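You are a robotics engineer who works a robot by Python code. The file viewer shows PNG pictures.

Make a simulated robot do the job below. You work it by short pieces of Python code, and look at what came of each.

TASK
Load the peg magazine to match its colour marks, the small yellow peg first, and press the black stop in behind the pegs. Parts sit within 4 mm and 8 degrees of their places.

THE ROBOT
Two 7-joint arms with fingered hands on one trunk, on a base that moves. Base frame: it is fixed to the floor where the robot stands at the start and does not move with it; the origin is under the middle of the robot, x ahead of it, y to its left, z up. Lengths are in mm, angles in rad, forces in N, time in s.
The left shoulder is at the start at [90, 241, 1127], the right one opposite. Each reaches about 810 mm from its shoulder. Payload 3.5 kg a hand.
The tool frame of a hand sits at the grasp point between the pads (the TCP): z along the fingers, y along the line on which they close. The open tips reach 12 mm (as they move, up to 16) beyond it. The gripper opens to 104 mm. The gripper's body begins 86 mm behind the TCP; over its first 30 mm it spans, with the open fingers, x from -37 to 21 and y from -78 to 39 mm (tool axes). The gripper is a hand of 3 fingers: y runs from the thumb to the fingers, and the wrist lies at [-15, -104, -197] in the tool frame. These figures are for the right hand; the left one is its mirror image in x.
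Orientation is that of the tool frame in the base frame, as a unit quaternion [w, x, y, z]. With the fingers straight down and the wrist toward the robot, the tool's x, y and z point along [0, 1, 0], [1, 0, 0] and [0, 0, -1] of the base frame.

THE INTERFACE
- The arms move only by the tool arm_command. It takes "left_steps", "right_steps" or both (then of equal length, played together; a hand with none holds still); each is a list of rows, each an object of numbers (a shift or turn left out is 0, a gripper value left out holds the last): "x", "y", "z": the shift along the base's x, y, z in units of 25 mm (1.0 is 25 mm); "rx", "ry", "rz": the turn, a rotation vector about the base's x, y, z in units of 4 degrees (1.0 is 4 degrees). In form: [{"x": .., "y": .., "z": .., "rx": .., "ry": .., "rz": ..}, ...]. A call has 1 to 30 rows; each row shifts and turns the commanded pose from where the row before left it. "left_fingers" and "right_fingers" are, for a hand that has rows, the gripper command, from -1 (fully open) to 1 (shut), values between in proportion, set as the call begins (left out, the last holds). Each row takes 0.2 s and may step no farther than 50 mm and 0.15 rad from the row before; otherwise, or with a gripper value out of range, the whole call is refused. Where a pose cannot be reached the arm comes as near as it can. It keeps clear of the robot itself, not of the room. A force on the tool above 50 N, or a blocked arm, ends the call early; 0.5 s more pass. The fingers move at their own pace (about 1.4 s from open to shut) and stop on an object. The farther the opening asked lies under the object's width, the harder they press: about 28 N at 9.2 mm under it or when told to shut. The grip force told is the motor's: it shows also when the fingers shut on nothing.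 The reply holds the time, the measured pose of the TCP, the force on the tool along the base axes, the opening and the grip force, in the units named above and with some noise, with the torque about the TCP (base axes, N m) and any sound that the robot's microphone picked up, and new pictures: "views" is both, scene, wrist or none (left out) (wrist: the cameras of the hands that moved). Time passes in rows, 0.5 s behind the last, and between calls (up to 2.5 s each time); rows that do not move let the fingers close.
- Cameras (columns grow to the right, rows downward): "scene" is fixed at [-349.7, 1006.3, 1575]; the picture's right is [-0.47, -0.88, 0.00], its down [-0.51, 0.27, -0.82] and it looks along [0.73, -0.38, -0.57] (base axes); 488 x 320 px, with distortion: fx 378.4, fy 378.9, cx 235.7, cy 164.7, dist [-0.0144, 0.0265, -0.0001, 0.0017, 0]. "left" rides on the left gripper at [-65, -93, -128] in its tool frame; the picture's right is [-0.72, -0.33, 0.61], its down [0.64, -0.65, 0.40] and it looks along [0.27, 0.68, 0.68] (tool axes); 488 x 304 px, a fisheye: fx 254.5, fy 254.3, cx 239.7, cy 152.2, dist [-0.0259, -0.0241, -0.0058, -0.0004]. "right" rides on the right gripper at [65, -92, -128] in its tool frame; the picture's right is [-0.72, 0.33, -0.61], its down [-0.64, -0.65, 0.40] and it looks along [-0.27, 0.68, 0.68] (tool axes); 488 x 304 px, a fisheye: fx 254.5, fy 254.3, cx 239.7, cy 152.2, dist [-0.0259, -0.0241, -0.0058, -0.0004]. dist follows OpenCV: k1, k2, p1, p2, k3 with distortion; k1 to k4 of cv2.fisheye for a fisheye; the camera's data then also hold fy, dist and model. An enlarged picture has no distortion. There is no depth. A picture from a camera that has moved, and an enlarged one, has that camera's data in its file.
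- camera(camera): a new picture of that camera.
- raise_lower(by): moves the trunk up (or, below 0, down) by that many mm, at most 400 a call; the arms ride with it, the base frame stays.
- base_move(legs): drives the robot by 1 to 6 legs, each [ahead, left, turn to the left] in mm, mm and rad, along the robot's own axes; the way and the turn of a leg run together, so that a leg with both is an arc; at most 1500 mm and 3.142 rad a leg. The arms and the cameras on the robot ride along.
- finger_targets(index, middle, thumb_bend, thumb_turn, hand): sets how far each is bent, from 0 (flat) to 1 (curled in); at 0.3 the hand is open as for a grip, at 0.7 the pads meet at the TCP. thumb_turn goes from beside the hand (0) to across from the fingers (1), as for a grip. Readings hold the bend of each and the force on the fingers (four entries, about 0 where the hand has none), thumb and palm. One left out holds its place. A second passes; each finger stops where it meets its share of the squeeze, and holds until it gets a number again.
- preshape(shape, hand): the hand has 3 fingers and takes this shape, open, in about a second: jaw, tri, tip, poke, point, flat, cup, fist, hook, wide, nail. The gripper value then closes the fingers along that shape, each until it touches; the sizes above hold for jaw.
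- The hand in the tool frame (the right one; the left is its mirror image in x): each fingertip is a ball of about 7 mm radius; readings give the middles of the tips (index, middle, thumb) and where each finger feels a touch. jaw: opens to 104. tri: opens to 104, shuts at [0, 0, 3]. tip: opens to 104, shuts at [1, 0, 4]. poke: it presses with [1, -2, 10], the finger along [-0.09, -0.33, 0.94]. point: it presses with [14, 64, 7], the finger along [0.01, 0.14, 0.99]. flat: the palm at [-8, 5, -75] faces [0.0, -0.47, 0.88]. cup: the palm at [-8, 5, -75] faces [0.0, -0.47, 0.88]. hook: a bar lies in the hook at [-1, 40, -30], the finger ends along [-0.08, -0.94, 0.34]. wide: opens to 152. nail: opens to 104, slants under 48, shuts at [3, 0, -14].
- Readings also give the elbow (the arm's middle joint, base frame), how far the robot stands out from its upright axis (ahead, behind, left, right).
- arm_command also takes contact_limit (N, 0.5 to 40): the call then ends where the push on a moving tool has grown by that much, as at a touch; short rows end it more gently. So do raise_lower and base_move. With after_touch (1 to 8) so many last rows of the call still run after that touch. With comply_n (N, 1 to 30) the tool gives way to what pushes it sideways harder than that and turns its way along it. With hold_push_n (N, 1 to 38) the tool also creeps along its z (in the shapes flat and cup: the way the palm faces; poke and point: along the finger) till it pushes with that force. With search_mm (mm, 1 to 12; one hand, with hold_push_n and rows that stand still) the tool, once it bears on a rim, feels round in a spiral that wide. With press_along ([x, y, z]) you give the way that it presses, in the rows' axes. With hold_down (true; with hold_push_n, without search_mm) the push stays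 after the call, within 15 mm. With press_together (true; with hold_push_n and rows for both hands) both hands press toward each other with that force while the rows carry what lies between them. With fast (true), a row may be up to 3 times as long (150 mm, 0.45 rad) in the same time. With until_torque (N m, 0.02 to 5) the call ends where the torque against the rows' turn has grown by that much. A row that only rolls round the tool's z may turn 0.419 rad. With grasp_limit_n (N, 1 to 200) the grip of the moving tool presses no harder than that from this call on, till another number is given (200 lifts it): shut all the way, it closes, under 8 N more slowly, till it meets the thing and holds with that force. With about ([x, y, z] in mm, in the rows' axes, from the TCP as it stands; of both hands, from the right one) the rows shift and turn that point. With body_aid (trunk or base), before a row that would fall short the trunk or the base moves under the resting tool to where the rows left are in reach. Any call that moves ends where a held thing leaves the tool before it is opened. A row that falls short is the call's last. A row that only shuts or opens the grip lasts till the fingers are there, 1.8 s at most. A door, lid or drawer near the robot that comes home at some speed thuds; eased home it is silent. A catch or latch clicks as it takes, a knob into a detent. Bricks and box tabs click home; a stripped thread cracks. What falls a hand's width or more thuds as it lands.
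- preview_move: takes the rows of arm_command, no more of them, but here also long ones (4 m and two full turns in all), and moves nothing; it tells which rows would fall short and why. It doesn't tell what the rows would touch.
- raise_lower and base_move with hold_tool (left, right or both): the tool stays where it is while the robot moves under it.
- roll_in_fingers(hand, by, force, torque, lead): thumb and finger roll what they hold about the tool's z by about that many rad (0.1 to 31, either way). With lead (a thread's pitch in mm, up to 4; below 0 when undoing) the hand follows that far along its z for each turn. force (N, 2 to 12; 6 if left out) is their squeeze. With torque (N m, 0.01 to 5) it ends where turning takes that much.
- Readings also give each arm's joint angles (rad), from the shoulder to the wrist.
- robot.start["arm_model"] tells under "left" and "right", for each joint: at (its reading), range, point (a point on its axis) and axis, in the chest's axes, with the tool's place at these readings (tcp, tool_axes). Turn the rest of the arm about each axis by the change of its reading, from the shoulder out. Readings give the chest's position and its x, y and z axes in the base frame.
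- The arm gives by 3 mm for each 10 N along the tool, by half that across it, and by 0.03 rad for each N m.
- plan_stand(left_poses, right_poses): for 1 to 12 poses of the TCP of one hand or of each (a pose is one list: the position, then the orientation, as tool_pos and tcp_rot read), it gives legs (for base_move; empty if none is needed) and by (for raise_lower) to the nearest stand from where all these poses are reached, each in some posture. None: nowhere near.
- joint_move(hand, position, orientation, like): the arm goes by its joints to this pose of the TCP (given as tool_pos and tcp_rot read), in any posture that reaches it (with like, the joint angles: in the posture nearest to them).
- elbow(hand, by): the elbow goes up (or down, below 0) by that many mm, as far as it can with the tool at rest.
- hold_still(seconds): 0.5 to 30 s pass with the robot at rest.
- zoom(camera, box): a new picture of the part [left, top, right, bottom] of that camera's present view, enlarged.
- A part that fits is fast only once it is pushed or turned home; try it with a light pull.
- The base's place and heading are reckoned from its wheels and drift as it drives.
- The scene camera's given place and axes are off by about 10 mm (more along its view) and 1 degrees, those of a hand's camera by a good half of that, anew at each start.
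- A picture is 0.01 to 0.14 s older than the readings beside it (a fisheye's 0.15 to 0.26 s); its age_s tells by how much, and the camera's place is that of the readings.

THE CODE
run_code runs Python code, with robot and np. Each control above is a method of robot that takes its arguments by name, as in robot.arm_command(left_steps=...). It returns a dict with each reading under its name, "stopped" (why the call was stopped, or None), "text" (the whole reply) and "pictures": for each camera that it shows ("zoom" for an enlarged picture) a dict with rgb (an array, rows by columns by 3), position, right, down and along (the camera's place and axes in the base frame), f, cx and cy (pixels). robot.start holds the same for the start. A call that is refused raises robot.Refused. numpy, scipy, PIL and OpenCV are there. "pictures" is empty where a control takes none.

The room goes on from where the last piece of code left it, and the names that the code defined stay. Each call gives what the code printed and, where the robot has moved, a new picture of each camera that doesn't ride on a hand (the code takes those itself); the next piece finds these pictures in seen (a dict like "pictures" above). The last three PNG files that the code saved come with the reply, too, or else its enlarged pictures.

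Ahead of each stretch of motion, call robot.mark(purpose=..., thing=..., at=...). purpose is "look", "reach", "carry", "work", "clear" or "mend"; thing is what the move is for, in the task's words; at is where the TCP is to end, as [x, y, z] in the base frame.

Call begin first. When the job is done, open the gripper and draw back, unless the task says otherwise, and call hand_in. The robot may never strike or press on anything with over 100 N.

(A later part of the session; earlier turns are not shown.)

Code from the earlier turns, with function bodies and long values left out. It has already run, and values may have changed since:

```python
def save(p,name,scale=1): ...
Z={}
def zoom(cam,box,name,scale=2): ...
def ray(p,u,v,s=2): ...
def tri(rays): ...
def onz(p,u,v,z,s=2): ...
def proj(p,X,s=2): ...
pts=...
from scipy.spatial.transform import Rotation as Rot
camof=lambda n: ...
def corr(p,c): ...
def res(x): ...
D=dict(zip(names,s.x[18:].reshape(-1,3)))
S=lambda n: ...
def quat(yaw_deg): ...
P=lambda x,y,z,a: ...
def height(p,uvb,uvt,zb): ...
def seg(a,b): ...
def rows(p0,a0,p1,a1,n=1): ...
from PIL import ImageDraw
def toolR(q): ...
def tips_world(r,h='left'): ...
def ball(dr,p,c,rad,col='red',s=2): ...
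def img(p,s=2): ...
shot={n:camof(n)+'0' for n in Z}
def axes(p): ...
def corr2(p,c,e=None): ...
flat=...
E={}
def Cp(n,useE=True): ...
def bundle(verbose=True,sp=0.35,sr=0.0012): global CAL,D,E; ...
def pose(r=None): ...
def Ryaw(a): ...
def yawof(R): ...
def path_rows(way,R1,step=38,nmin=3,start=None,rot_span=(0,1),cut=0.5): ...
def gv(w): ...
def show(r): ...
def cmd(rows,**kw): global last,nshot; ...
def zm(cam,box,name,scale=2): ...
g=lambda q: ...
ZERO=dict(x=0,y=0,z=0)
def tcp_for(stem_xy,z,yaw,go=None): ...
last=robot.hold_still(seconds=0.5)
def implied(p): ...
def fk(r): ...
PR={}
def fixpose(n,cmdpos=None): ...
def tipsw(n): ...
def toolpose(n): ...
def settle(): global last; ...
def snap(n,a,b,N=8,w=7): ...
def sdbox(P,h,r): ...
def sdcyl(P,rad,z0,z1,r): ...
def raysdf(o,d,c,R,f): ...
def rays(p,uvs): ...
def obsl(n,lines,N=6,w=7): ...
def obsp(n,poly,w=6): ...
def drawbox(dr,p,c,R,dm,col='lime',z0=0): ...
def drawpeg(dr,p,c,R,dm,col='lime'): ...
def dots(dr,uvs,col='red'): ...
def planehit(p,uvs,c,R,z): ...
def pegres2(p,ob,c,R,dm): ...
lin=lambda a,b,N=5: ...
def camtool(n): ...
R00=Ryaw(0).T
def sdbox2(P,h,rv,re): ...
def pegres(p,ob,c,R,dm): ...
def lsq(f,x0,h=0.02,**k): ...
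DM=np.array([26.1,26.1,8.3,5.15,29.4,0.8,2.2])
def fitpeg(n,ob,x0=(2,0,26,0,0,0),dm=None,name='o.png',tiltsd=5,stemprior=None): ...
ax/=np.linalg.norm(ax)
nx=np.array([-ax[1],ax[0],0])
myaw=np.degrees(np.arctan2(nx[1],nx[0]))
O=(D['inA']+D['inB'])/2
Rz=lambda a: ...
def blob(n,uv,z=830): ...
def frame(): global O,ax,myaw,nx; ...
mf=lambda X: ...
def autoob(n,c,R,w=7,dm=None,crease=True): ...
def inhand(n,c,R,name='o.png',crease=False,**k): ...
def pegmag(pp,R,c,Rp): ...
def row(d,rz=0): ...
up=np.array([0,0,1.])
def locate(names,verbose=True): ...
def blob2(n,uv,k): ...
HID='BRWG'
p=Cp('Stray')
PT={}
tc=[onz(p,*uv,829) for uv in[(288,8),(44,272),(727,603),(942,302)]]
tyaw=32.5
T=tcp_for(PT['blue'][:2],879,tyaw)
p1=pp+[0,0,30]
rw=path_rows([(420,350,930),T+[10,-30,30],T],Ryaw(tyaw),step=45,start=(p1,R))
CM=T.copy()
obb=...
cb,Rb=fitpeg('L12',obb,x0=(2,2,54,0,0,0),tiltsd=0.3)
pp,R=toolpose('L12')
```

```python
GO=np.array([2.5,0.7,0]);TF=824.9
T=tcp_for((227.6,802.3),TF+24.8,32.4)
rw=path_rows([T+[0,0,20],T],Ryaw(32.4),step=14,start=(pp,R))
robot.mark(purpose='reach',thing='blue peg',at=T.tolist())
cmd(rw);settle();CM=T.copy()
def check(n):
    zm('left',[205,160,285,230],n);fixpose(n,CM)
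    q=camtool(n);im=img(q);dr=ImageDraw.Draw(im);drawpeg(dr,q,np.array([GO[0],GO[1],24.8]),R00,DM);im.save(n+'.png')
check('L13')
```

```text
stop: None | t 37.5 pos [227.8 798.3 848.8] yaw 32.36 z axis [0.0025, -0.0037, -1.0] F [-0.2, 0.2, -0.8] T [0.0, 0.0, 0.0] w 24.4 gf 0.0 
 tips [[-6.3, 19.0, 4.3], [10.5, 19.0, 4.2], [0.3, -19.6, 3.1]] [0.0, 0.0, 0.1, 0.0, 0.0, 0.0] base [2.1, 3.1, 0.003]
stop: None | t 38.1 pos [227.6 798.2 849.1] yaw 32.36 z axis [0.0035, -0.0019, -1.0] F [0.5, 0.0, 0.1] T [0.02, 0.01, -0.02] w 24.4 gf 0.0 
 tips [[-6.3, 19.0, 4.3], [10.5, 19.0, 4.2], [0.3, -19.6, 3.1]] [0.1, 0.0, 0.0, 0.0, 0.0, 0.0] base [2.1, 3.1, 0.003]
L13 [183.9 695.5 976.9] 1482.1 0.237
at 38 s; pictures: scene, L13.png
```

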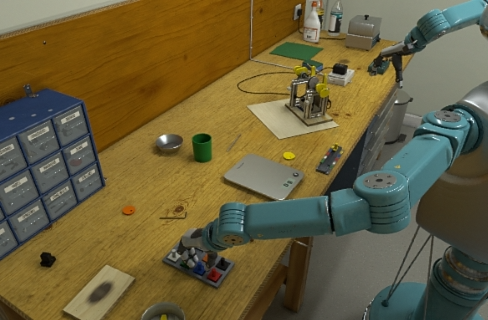

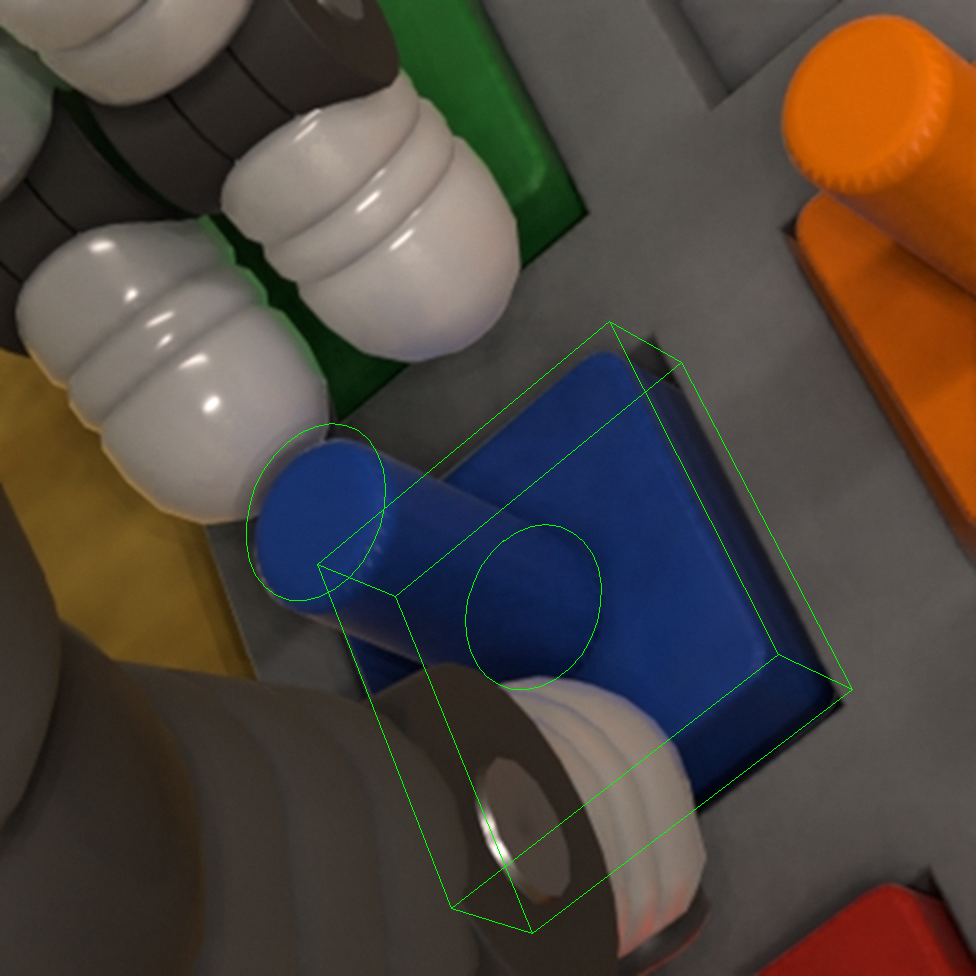

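```python
def grip():
    cmd([ZERO]*3,left_fingers=1,grasp_limit_n=5);settle()
    ff=last['left_finger forces'];return min(ff[0],ff[1])>0.8 and ff[4]>1.5
def carry(thing,pyaw=0.5,c=np.array([2.0,1.0,24.5])):
    global CM
    Rt=Ryaw(myaw-pyaw);T=O+ax*15.3+nx*0.1+[0,0,16]-Rt@c
    p0=CM.copy();R0=pose()[1];R0=Ryaw(yawof(R0))
    rw=[row(up*4),row(up*10)]+path_rows([p0+[0,0,80],T+[-25,70,50],T],Rt,step=42,start=(p0+up*14,R0))
    robot.mark(purpose='carry',thing=thing,at=T.tolist())
    cmd(rw);settle();CM=T.copy()
def atmouth(tag,c0=np.array([2.0,1.0,24.5]),R0=None):
    global HID
    HID=''
    zm('left',[205,160,285,230],tag);fixpose(tag,CM)
    zm('left',[245,105,385,245],tag+'m');fixpose(tag+'m',CM)
    pp,R=locate([tag+'m'])
    c,Rp=inhand(tag,c0,R00 if R0 is None else R0,stemprior=np.array([2.6,1.0]),tiltsd=3,name='o1.png')
    f,rv=pegmag(pp,R,c,Rp);print('tool',pp,'aim',CM);return pp,R,c,Rp,f,rv
if grip():
    zm('left',[205,160,285,230],'L14')
    carry('blue peg');pp,R,cI,RI,f,rv=atmouth('L15')
```

```text
stop: None | t 40.0 pos [227.5 798.1 849.2] yaw 32.36 z axis [0.0035, -0.0019, -1.0] F [-0.1, -0.1, 0.0] T [0.02, -0.01, 0.0] w 0.0 gf 3.5 
 tips [[-5.6, 3.8, 3.6], [10.5, 7.8, 3.6], [0.3, -9.9, 2.7]] [2.1, 3.0, 0.0, 0.0, 3.9, 0.0] base [2.1, 3.1, 0.003]
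   left_touch: [[-0.7, 2.6, 4.2], [7.7, 3.9, 3.8], [0.1, -4.0, 2.7]]
stop: None | t 40.5 pos [227.5 798.2 849.3] yaw 32.36 z axis [0.0035, -0.0019, -1.0] F [-1.4, -0.1, 0.8] T [0.0, -0.01, -0.03] w 0.0 gf 3.7 
 tips [[-5.6, 3.8, 3.6], [10.5, 7.8, 3.6], [0.3, -9.9, 2.7]] [2.0, 3.2, 0.0, 0.1, 4.2, 0.1] base [2.1, 3.1, 0.003]
   left_touch: [[-1.2, 3.1, 4.5], [7.4, 3.4, 4.3], [0.6, -4.7, 2.4]]
L14 [183.7 695.5 977.1] 1482.1 0.239
stop: None | t 43.9 pos [364.7 435.9 916. ] yaw 30.92 z axis [-0.0002, -0.0045, -1.0] F [-0.1, -0.1, 0.2] T [0.04, -0.01, 0.02] w 0.0 gf 4.8 
 tips [[-5.6, 3.8, 3.6], [10.5, 7.8, 3.6], [-1.3, -8.9, 3.4]] [3.4, 5.5, 0.0, 0.1, 5.2, 0.0] base [2.1, 3.1, 0.003]
   left_touch: [[-0.7, 2.4, 4.0], [7.3, 4.1, 4.5], [1.3, -2.8, 3.1]]
   left hand out of reach, approached as far as the arm can: row 14 (row 14: joint 4 at its end (1 is at the shoulder); short by 37.0 mm and 0.0 rad)
stop: None | t 44.4 pos [364.4 436.1 916. ] yaw 30.92 z axis [-0.0002, -0.0045, -1.0] F [0.0, 0.5, 0.1] T [-0.05, 0.01, 0.0] w 0.0 gf 5.0 
 tips [[-5.6, 3.8, 3.6], [11.8, 7.4, 3.5], [0.4, -8.1, 2.4]] [2.0, 4.7, 0.1, 0.1, 5.0, 0.0] base [2.1, 3.1, 0.003]
   left_touch: [[-1.7, 2.4, 3.7], [8.1, 4.9, 3.4], [1.6, -3.2, 3.6]]
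L15 [ 318.6  334.6 1045.1] 1482.1 0.251
L15m [ 318.6  334.6 1045.1] 723.2 0.251
numpy/_core/fromnumeric.py:3860: RuntimeWarning: Mean of empty slice.
  return _methods._mean(a, axis=axis, dtype=dtype,
numpy/_core/_methods.py:144: RuntimeWarning: invalid value encountered in scalar divide
  ret = ret.dtype.type(ret / rcount)
marks [] rms px nan e [0. 0. 0.] [0. 0. 0.]
foot in tool [ 2.53  1.12 24.45] rot(fwd,left,up) [-2.03 -2.06 -1.64] sd [0.14 0.17 0.36 0.53 0.4  0.31] rms 0.143 stem@grip [3.35 0.3  1.48]
foot along/across/up [-103.77   24.25   50.09] rot about (across,-along,up) [-2.28 -1.92 -1.32]
tool [384.51 379.68 899.25] aim [424.35 265.36 865.2 ]
at 44 s; pictures: scene, L15.png, L15m.png, o1.png
```

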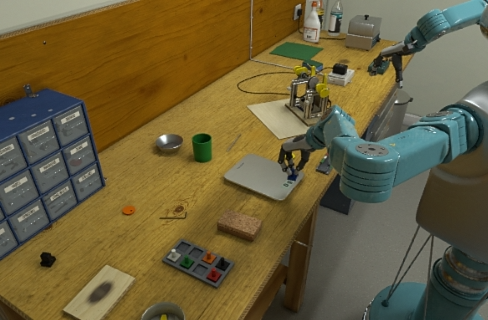

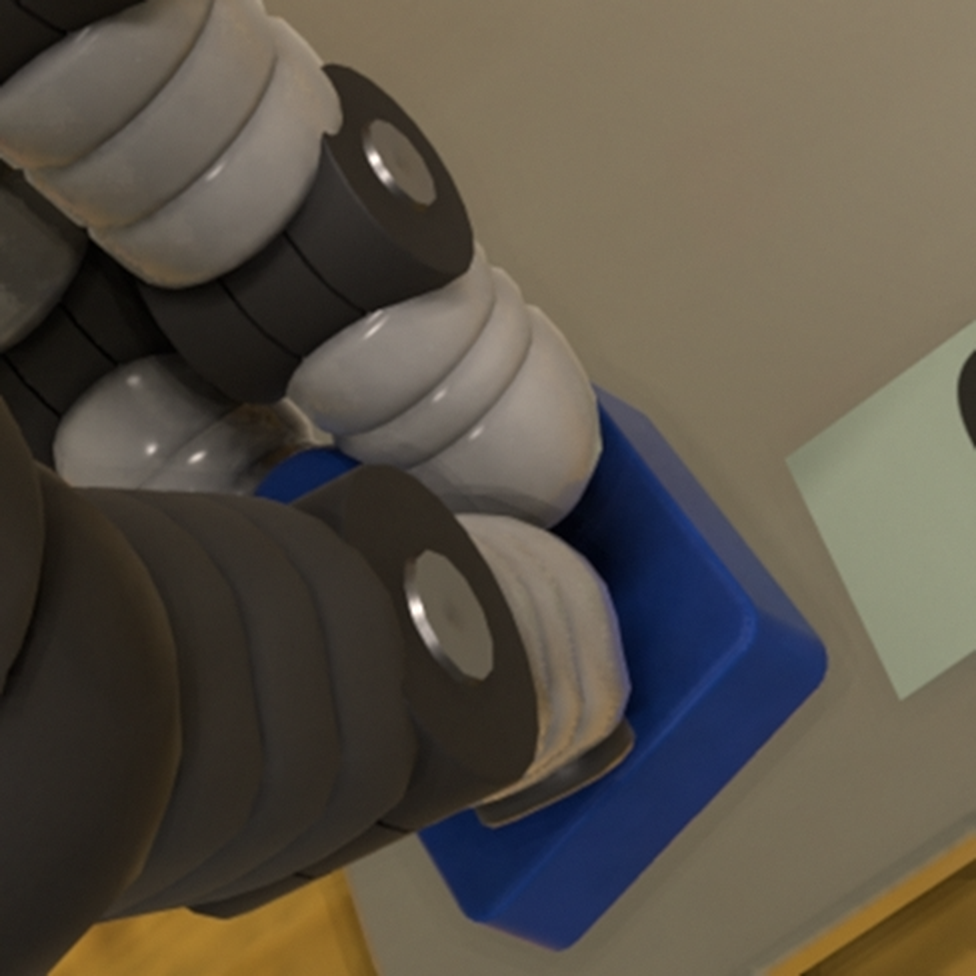

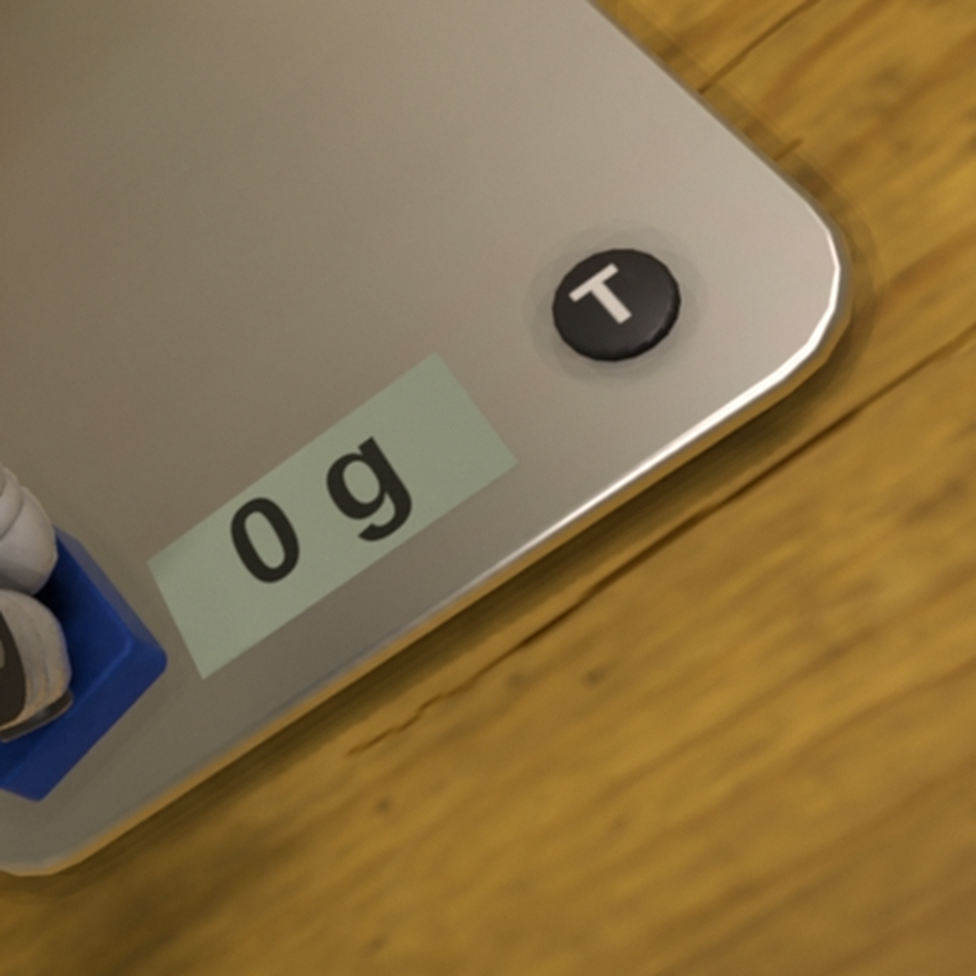

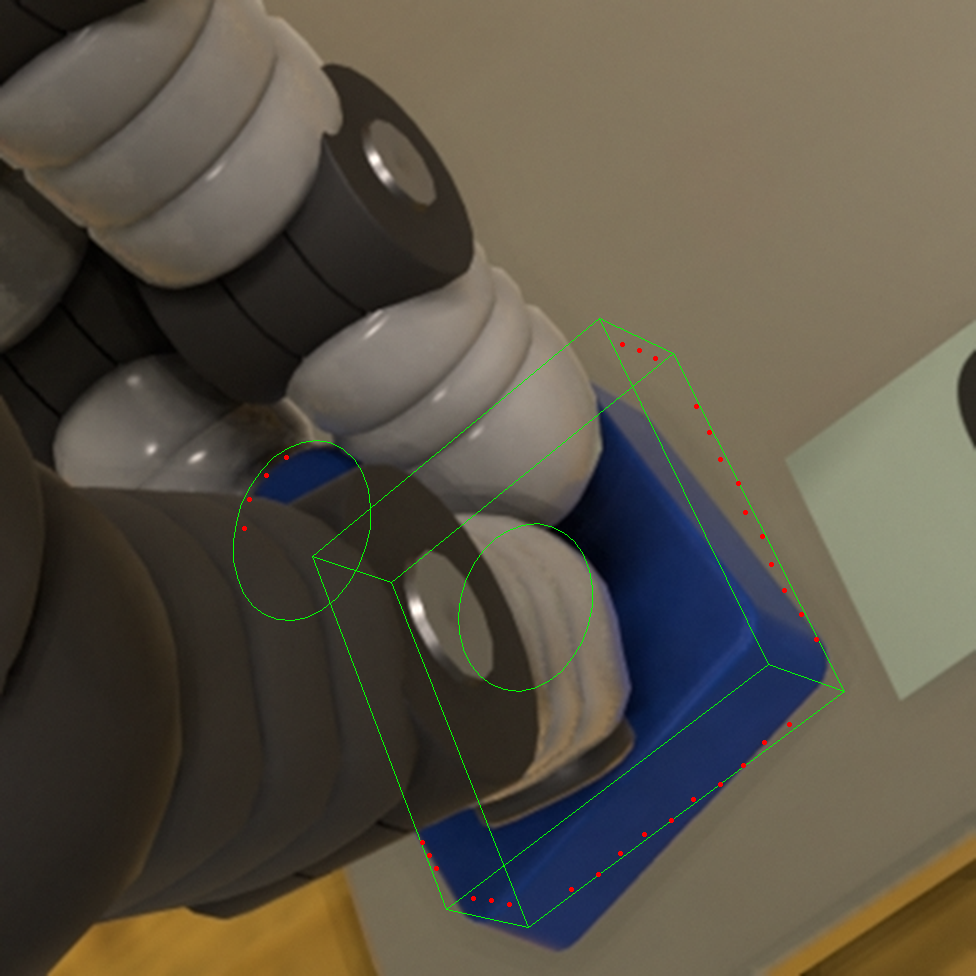

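```python
CM=None;fixpose('L15');E.pop(shot['L15'],None)
ob=(obsl('L15',[((600,388),(640,411)),((652,421),(820,640)),((822,680),(580,938)),((555,947),(478,921)),((462,908),(422,838))]),
    obsp('L15',[(258,490),(277,466),(303,451),(332,447),(352,455)]),[(1,-1,lin((610,422),(748,600))),(0,-1,lin((500,908),(742,645)))])
cI,RI=fitpeg('L15',ob,x0=(3,-1,24.5,0,0,12),stemprior=np.array([3.2,0.2]),name='o1.png')
save(Z['L14'],'L14.png',2)
pp,R=PR['L15']
pyaw=np.degrees(Rot.from_matrix(R00.T@RI).as_rotvec())[2]
Rt=Ryaw(myaw-pyaw);T=O+ax*15.3+nx*0.1+[0,0,17]-Rt@cI
rw=path_rows([(425,380,912),T+[5,25,30],T],Rt,step=36,start=(pp,R))
print(T,robot.preview_move(left_steps=rw)['text'])
```

```text
foot in tool [ 4.75  0.24 26.21] rot(fwd,left,up) [ 0.33  3.22 10.72] sd [0.11 0.15 0.31 0.35 0.44 0.21] rms 0.090 stem@grip [4.74 1.54 3.25]
[425.61 263.05 867.91] every row is in reach
left fingertips at the last pose, as now bent (base frame): [[429.0, 258.0, 862.0], [427.0, 276.0, 862.0], [416.0, 259.0, 863.0]]
at 44 s; pictures: scene, o1.png, L14.png
```

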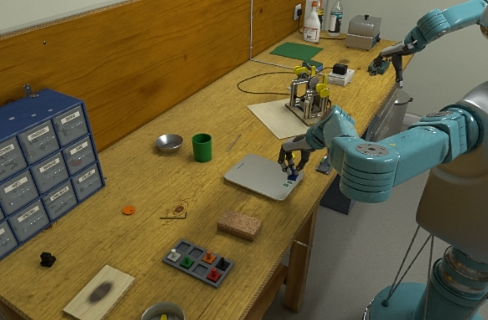

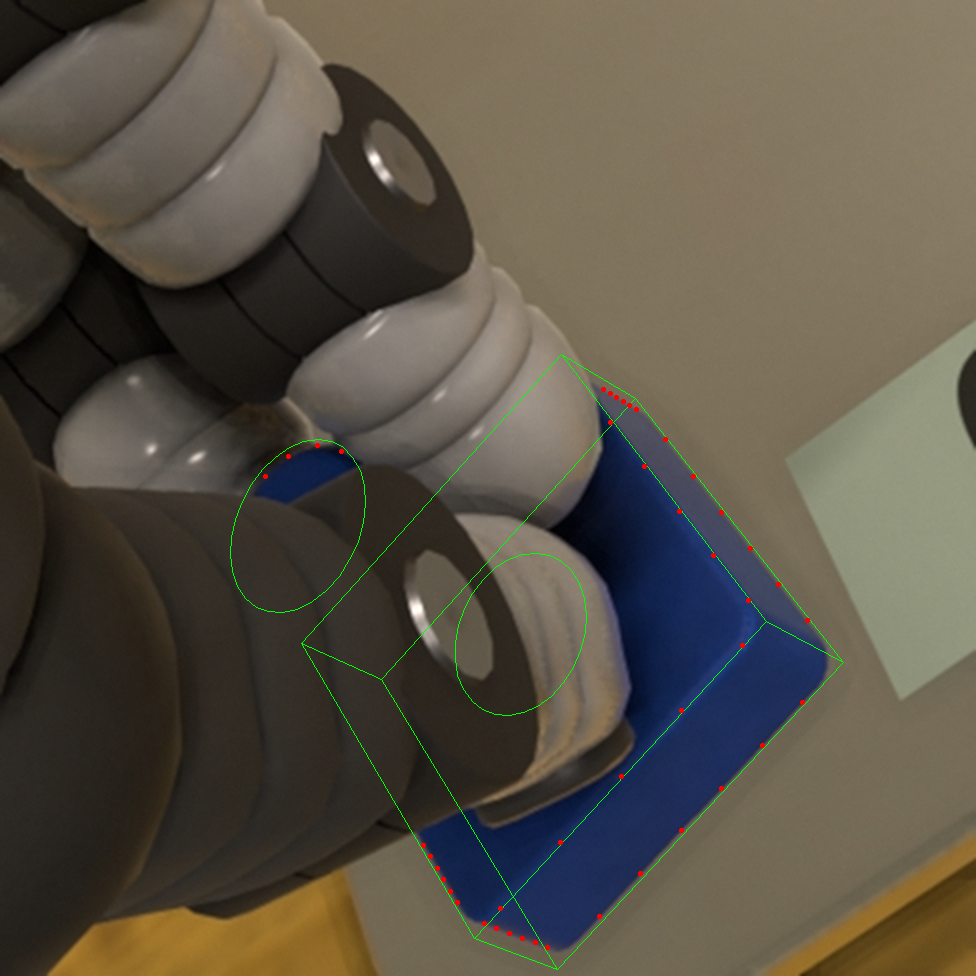

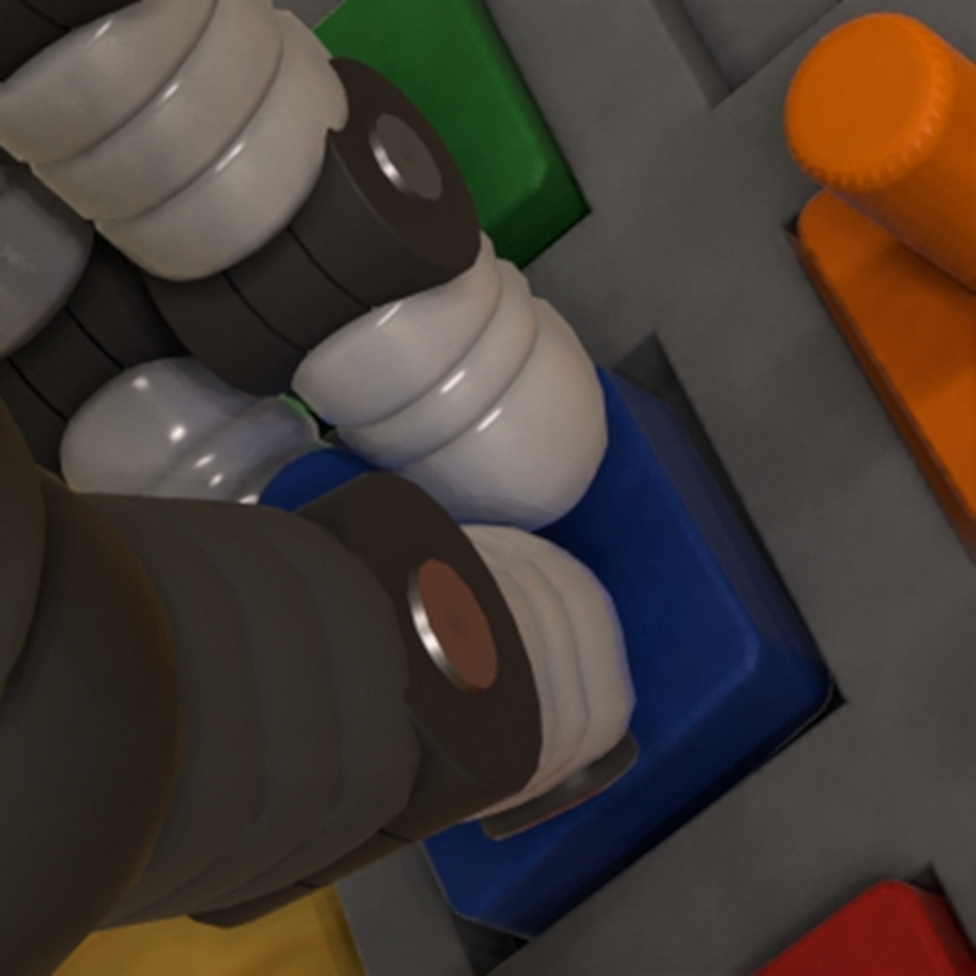

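```python
robot.mark(purpose='carry',thing='blue peg',at=T.tolist())
cmd(rw);settle();CM=T.copy()
def inhand(n,c,R,name='o.png',crease=False,**k):
    import io,contextlib
    for i,w in enumerate((30,20,12,7,5)):
        ob=autoob(n,c,R,w,crease=crease and i>2);x0=np.r_[c,np.degrees(Rot.from_matrix(R00.T@R).as_rotvec())]
        if w>12: ob=(ob[0][:20],[],[])
        with contextlib.redirect_stdout(io.StringIO()) as o: c,R=fitpeg(n,ob,x0=x0,name=name,zprior=c[2] if w>12 else None,**k)
    print(o.getvalue().strip());return c,R
def fitpeg(n,ob,x0=(2,0,26,0,0,0),dm=None,name='o.png',tiltsd=5,stemprior=None,zprior=None):
    dm=DM if dm is None else dm;q=camtool(n)
    Rf=lambda x:R00@Rot.from_rotvec(np.radians(x[3:6])).as_matrix()
    def f(x):
        r=list(pegres2(q,ob,x[:3],Rf(x),dm)/0.08)+[x[3]/tiltsd,x[4]/tiltsd]
        if stemprior is not None: r+=list(((x[:3]+Rf(x)@[0,0,23])[:2]-stemprior)/0.5)
        if zprior is not None: r+=[(x[2]-zprior)/0.1,(x[3]-x0[3])/.5,(x[4]-x0[4])/.5]
        return np.array(r)
    s=lsq(f,x0);x=s.x
    sd=np.sqrt(np.diag(np.linalg.inv(s.jac.T@s.jac)))
    print('foot in tool',x[:3],'rot(fwd,left,up)',x[3:],'sd',sd,'rms %.3f'%(np.sqrt(np.mean(s.fun**2))*.08),'stem@grip',x[:3]+Rf(x)@[0,0,23])
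    im=img(q);dr=ImageDraw.Draw(im);drawpeg(dr,q,x[:3],Rf(x),dm);dots(dr,list(ob[0])+list(ob[1])+[u for e in ob[2] for u in e[2]]);im.save(name)
    return x[:3],Rf(x)
pp,R,cI,RI,f,rv=atmouth('L16',cI,RI)
```

```text
stop: None | t 46.2 pos [422.4 261.9 865.6] yaw 19.95 z axis [-0.0005, 0.0028, -1.0] F [0.1, 0.7, 0.5] T [0.01, 0.03, 0.01] w 0.0 gf 4.7 
 tips [[-5.6, 3.8, 3.6], [11.8, 7.4, 3.5], [0.4, -8.1, 2.4]] [2.1, 4.9, 0.0, 0.1, 5.1, 0.0] base [2.1, 3.1, 0.003]
   left_touch: [[-1.7, 2.1, 4.4], [8.4, 4.3, 4.1], [2.5, -3.1, 3.2]]
stop: None | t 46.7 pos [422.5 262.2 866. ] yaw 19.95 z axis [0.0011, 0.0016, -1.0] F [-0.1, -0.3, 0.5] T [0.0, 0.02, 0.0] w 0.0 gf 4.8 
 tips [[-5.6, 3.8, 3.6], [11.8, 7.4, 3.5], [0.4, -8.1, 2.4]] [2.1, 4.9, 0.0, 0.1, 5.0, 0.1] base [2.1, 3.1, 0.003]
   left_touch: [[-1.0, 2.0, 4.1], [7.4, 4.7, 3.8], [0.9, -2.8, 3.3]]
L16 [358.7 169.4 995.4] 1482.1 0.249
L16m [358.7 169.4 995.4] 723.2 0.249
marks ['Rtop', 'Wtop', 'Gtop', 'Blow', 'Rlow', 'Wlow', 'Glow'] rms px 0.37 e [-0.43  0.14 -0.25] [-0.04  0.02  0.06]
foot in tool [ 4.6   0.5  25.97] rot(fwd,left,up) [ 0.18  3.53 10.46] sd [0.14 0.16 0.38 0.48 0.68 0.23] rms 0.103 stem@grip [4.66 1.92 3.01]
foot along/across/up [14.65 -1.57 16.24] rot about (across,-along,up) [ 0.6   3.38 -0.25]
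tool [423.51 262.74 866.89] aim [425.61 263.05 867.91]
at 47 s; pictures: scene, L16.png, L16m.png, o1.png
```

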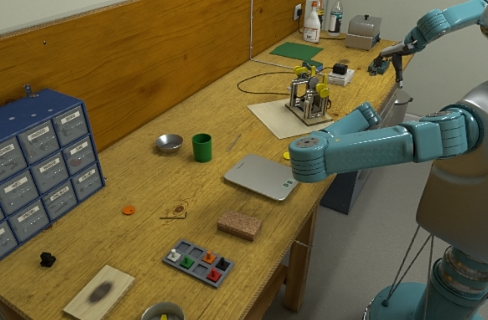

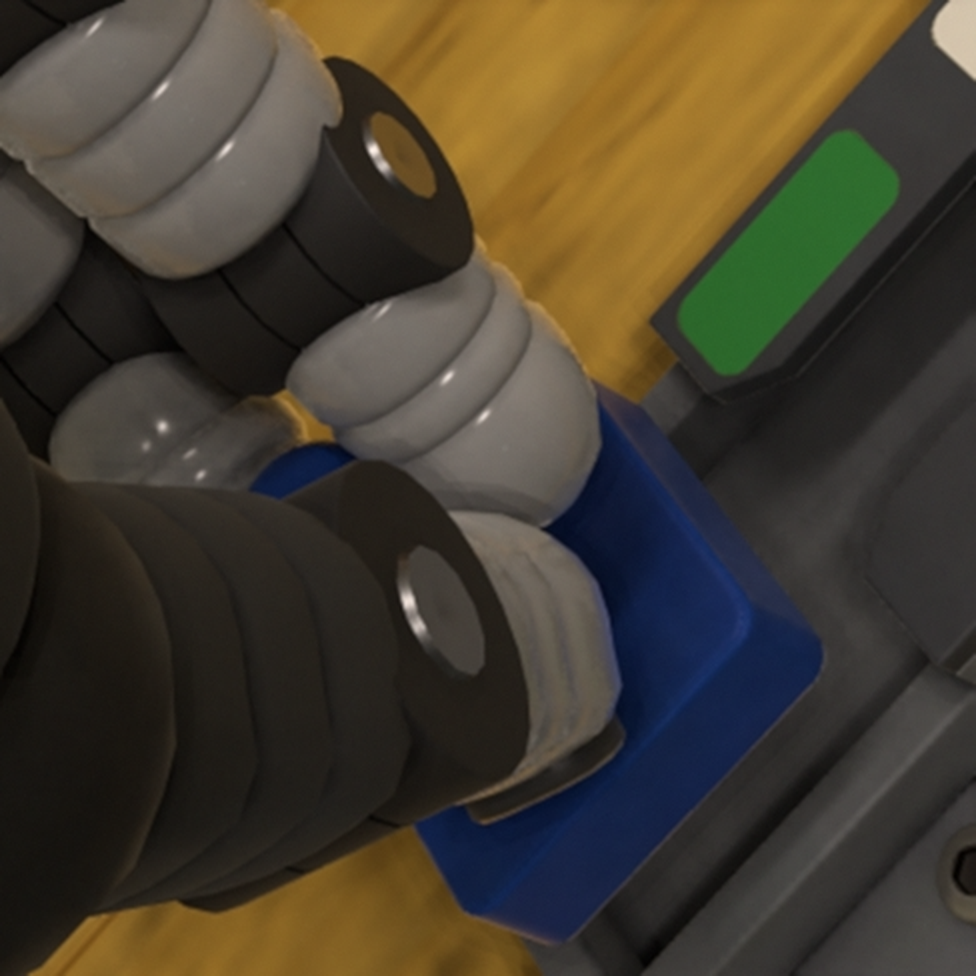

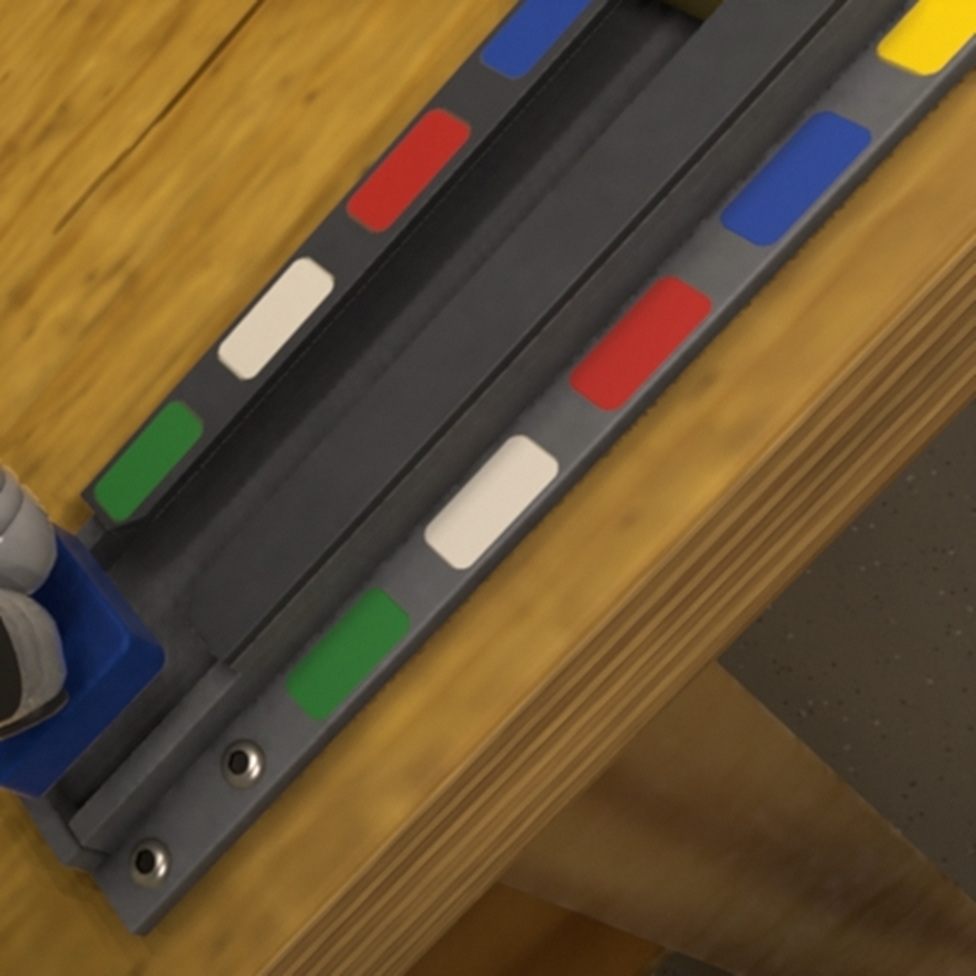

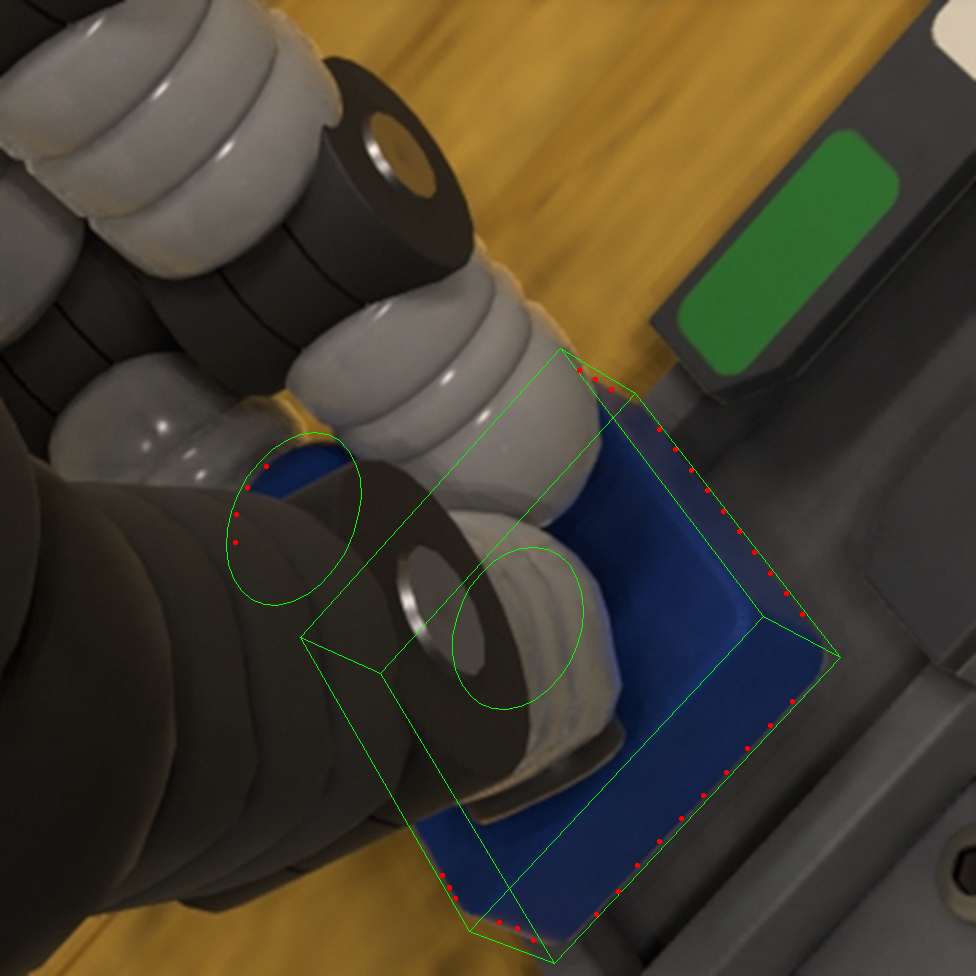

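```python
def slide_depth(c,z):
    o=camtool('L16')['position'];return o+(c-o)*(z-o[2])/(c[2]-o[2])
cI=slide_depth(cI,25.3);f,rv=pegmag(pp,R,cI,RI)
def aimpose(pp,R,cI,rv,foot,gain=(0.8,0.8,1)):
    Mx=np.array([nx,-ax,[0,0,1]]).T
    Q=Rot.from_rotvec(-Mx@np.radians(rv*np.array(gain))).as_matrix();R1=Q@R
    return O+ax*foot[0]+nx*foot[1]+up*foot[2]-R1@cI,R1
T,R1=aimpose(pp,R,cI,rv,(15.3,0.1,9.5))
robot.mark(purpose='carry',thing='blue peg',at=T.tolist())
cmd(path_rows([T],R1,start=(pp,R),nmin=3));settle();CM=T.copy()
pp,R,c2,R2,f,rv=atmouth('L17',cI,RI)
c2=slide_depth(c2,25.3);f,rv=pegmag(pp,R,c2,R2)
```

```text
foot along/across/up [14.88 -2.04 16.9 ] rot about (across,-along,up) [ 0.6   3.38 -0.25]
stop: None | t 47.8 pos [425.2 261.4 858.4] yaw 20.04 z axis [0.0393, 0.0213, -0.999] F [0.7, -0.1, -0.3] T [-0.03, -0.02, -0.02] w 0.0 gf 5.1 
 tips [[-5.6, 3.8, 3.6], [11.8, 7.4, 3.5], [0.4, -8.1, 2.4]] [2.0, 4.8, 0.0, 0.0, 5.2, 0.0] base [2.1, 3.1, 0.003]
   left_touch: [[-1.2, 1.1, 4.3], [7.5, 5.4, 4.1], [1.9, -3.0, 2.9]]
stop: None | t 48.3 pos [425.3 261.2 858.5] yaw 20.04 z axis [0.041, 0.0202, -0.999] F [0.0, -0.7, -0.3] T [-0.01, 0.0, 0.0] w 0.0 gf 5.0 
 tips [[-5.6, 3.8, 3.6], [11.8, 7.4, 3.5], [0.4, -8.1, 2.4]] [2.0, 4.9, 0.0, 0.0, 5.0, 0.0] base [2.1, 3.1, 0.003]
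   left_touch: [[-0.5, 2.0, 3.7], [7.7, 4.7, 4.1], [1.7, -3.4, 3.0]]
L17 [355.  166.8 983.6] 1482.1 0.237
L17m [355.  166.8 983.6] 723.2 0.237
marks ['Rtop', 'Wtop', 'Gtop', 'Blow', 'Rlow', 'Wlow', 'Glow'] rms px 0.25 e [ 0.78  0.76 -0.23] [-0.01 -0.02  0.07]
foot in tool [ 6.8   0.29 26.07] rot(fwd,left,up) [ 0.9   3.11 10.66] sd [0.17 0.2  0.48 0.44 0.62 0.28] rms 0.154 stem@grip [6.56 1.56 3.1 ]
foot along/across/up [13.52  1.81  8.51] rot about (across,-along,up) [0.96 0.37 0.04]
tool [425.75 262.99 859.2 ] aim [424.46 263.05 859.45]
foot along/across/up [13.78  1.24  9.25] rot about (across,-along,up) [0.96 0.37 0.04]
at 48 s; pictures: scene, L17.png, L17m.png, o1.png
```

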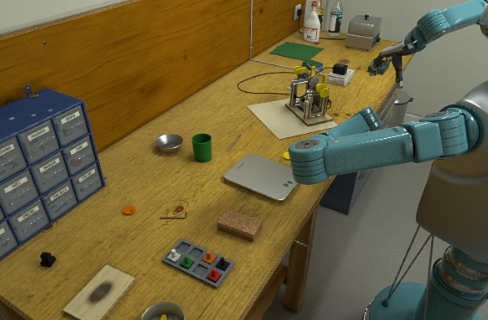

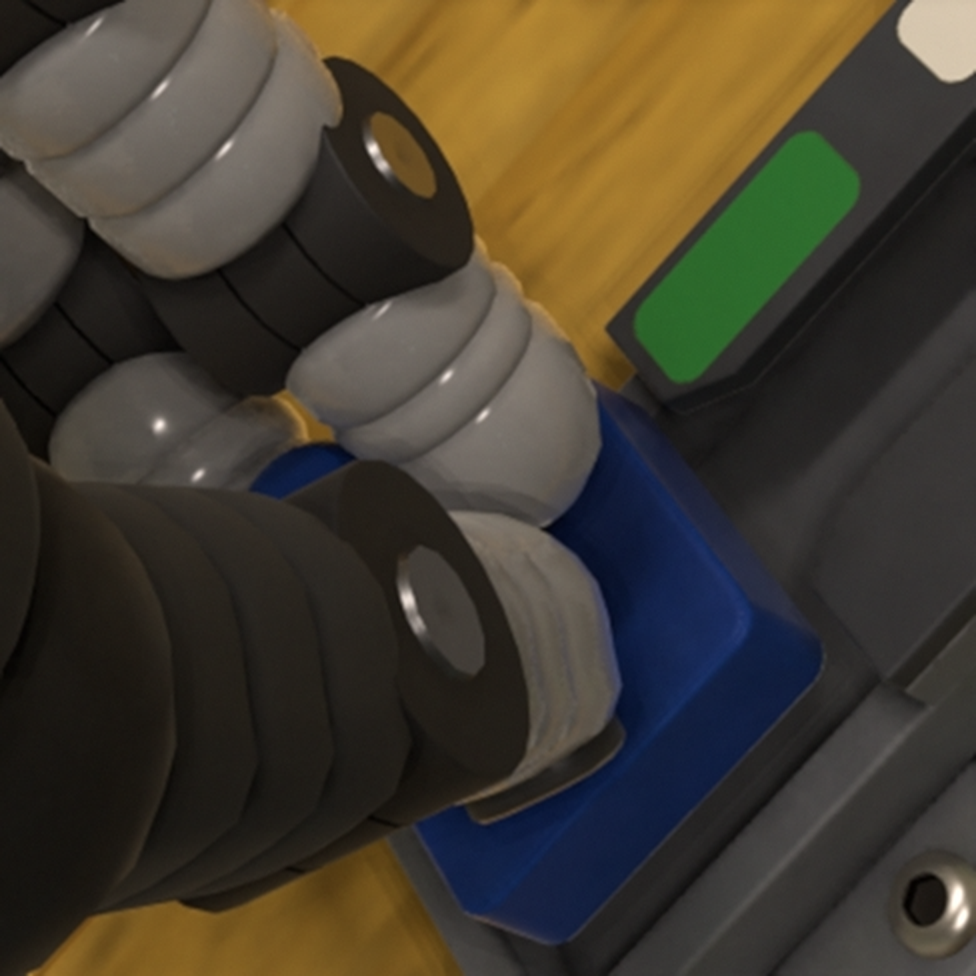

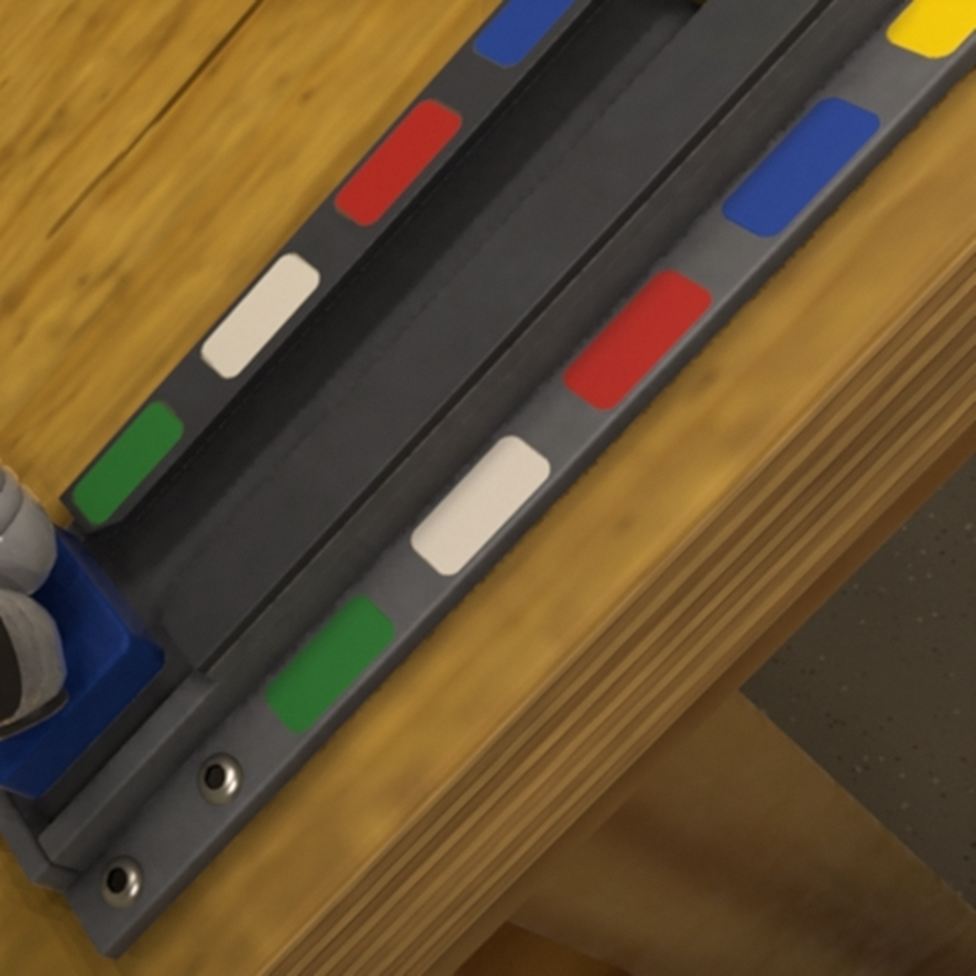

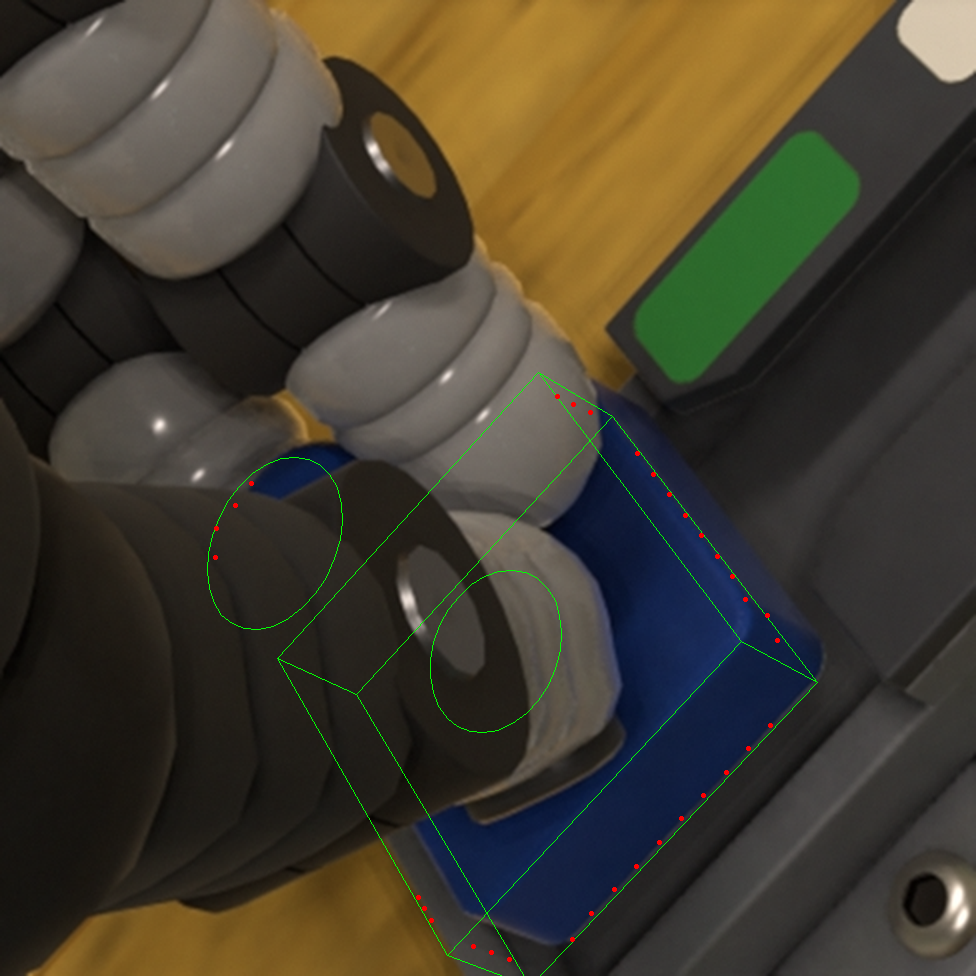

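```python
f,rv=pegmag(pp,R,cI,RI)
def lower(thing,pp,f,extra=0.0):
    global CM
    d=ax*(15.3-f[0])*0.7+nx*(0.1-f[1]);h=f[2]+extra
    rw=[]
    if h>11: rw+=[row(d*0.7-up*(h-10.5)*0.6),row(d*0.3-up*(h-10.5)*0.4),row(-up*2)];h=8.5
    else: rw+=[row(d*0.7-up*(h-8.5)*0.5),row(d*0.3-up*(h-8.5)*0.5)];h=8.5
    rw+=[row(-up*x) for x in(1.3,1.4,1.6,1.8,1.4,1.0)]
    CM=pp+d-up*(f[2]+extra)
    robot.mark(purpose='carry',thing=thing,at=CM.tolist())
    cmd(rw,contact_limit=3);settle();print('mean',last['left_mean force'])
def inmouth(tag,cI,RI):
    zm('left',[245,105,385,245],tag+'m');fixpose(tag+'m',CM)
    zm('left',[205,160,285,230],tag);fixpose(tag,CM)
    pp,R=locate([tag+'m']);f,rv=pegmag(pp,R,cI,RI);print('tool',pp,'aim',CM)
    q=camtool(tag);im=img(q);dr=ImageDraw.Draw(im);drawpeg(dr,q,cI,RI,DM);im.save('o1.png')
    return pp,R,f,rv
lower('blue peg',pp,f)
pp,R,f,rv=inmouth('L18',cI,RI)
```

```text
foot along/across/up [15.95  1.11  9.26] rot about (across,-along,up) [ 0.28  0.85 -0.17]
stop: None | t 50.3 pos [424.4 261.7 849.9] yaw 19.94 z axis [0.0437, 0.0206, -0.9988] F [0.7, 0.0, 1.4] T [0.0, -0.03, -0.02] w 0.0 gf 4.4 
 tips [[-5.6, 3.8, 3.6], [11.8, 7.4, 3.5], [0.4, -8.1, 2.4]] [2.0, 5.1, 0.0, 0.0, 5.2, 0.0] base [2.1, 3.1, 0.003]
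   left_touch: [[-0.6, 2.1, 4.8], [8.3, 4.7, 3.9], [2.4, -3.4, 3.4]]
stop: None | t 50.8 pos [424.3 261.7 849.9] yaw 19.94 z axis [0.0437, 0.0206, -0.9988] F [0.7, -0.1, 0.9] T [0.01, 0.0, 0.0] w 0.0 gf 4.9 
 tips [[-5.6, 3.8, 3.6], [11.8, 7.4, 3.5], [0.4, -8.1, 2.4]] [2.2, 5.2, 0.0, 0.1, 5.3, 0.0] base [2.1, 3.1, 0.003]
   left_touch: [[-1.2, 3.0, 3.8], [7.6, 5.2, 3.7], [1.7, -2.9, 3.4]]
mean [0.24, 0.02, 1.51]
L18m [354.  166.9 974.4] 723.2 0.254
L18 [354.  166.9 974.4] 1482.1 0.254
marks ['Rtop', 'Wtop', 'Gtop', 'Blow', 'Rlow', 'Wlow', 'Glow'] rms px 0.34 e [-0.57  0.29 -0.13] [ 0.    0.03 -0.01]
foot along/across/up [15.05 -0.71  0.31] rot about (across,-along,up) [ 0.41  0.77 -0.05]
tool [423.74 262.76 850.25] aim [424.65 262.86 849.95]
at 51 s; pictures: scene, L18m.png, L18.png, o1.png
```

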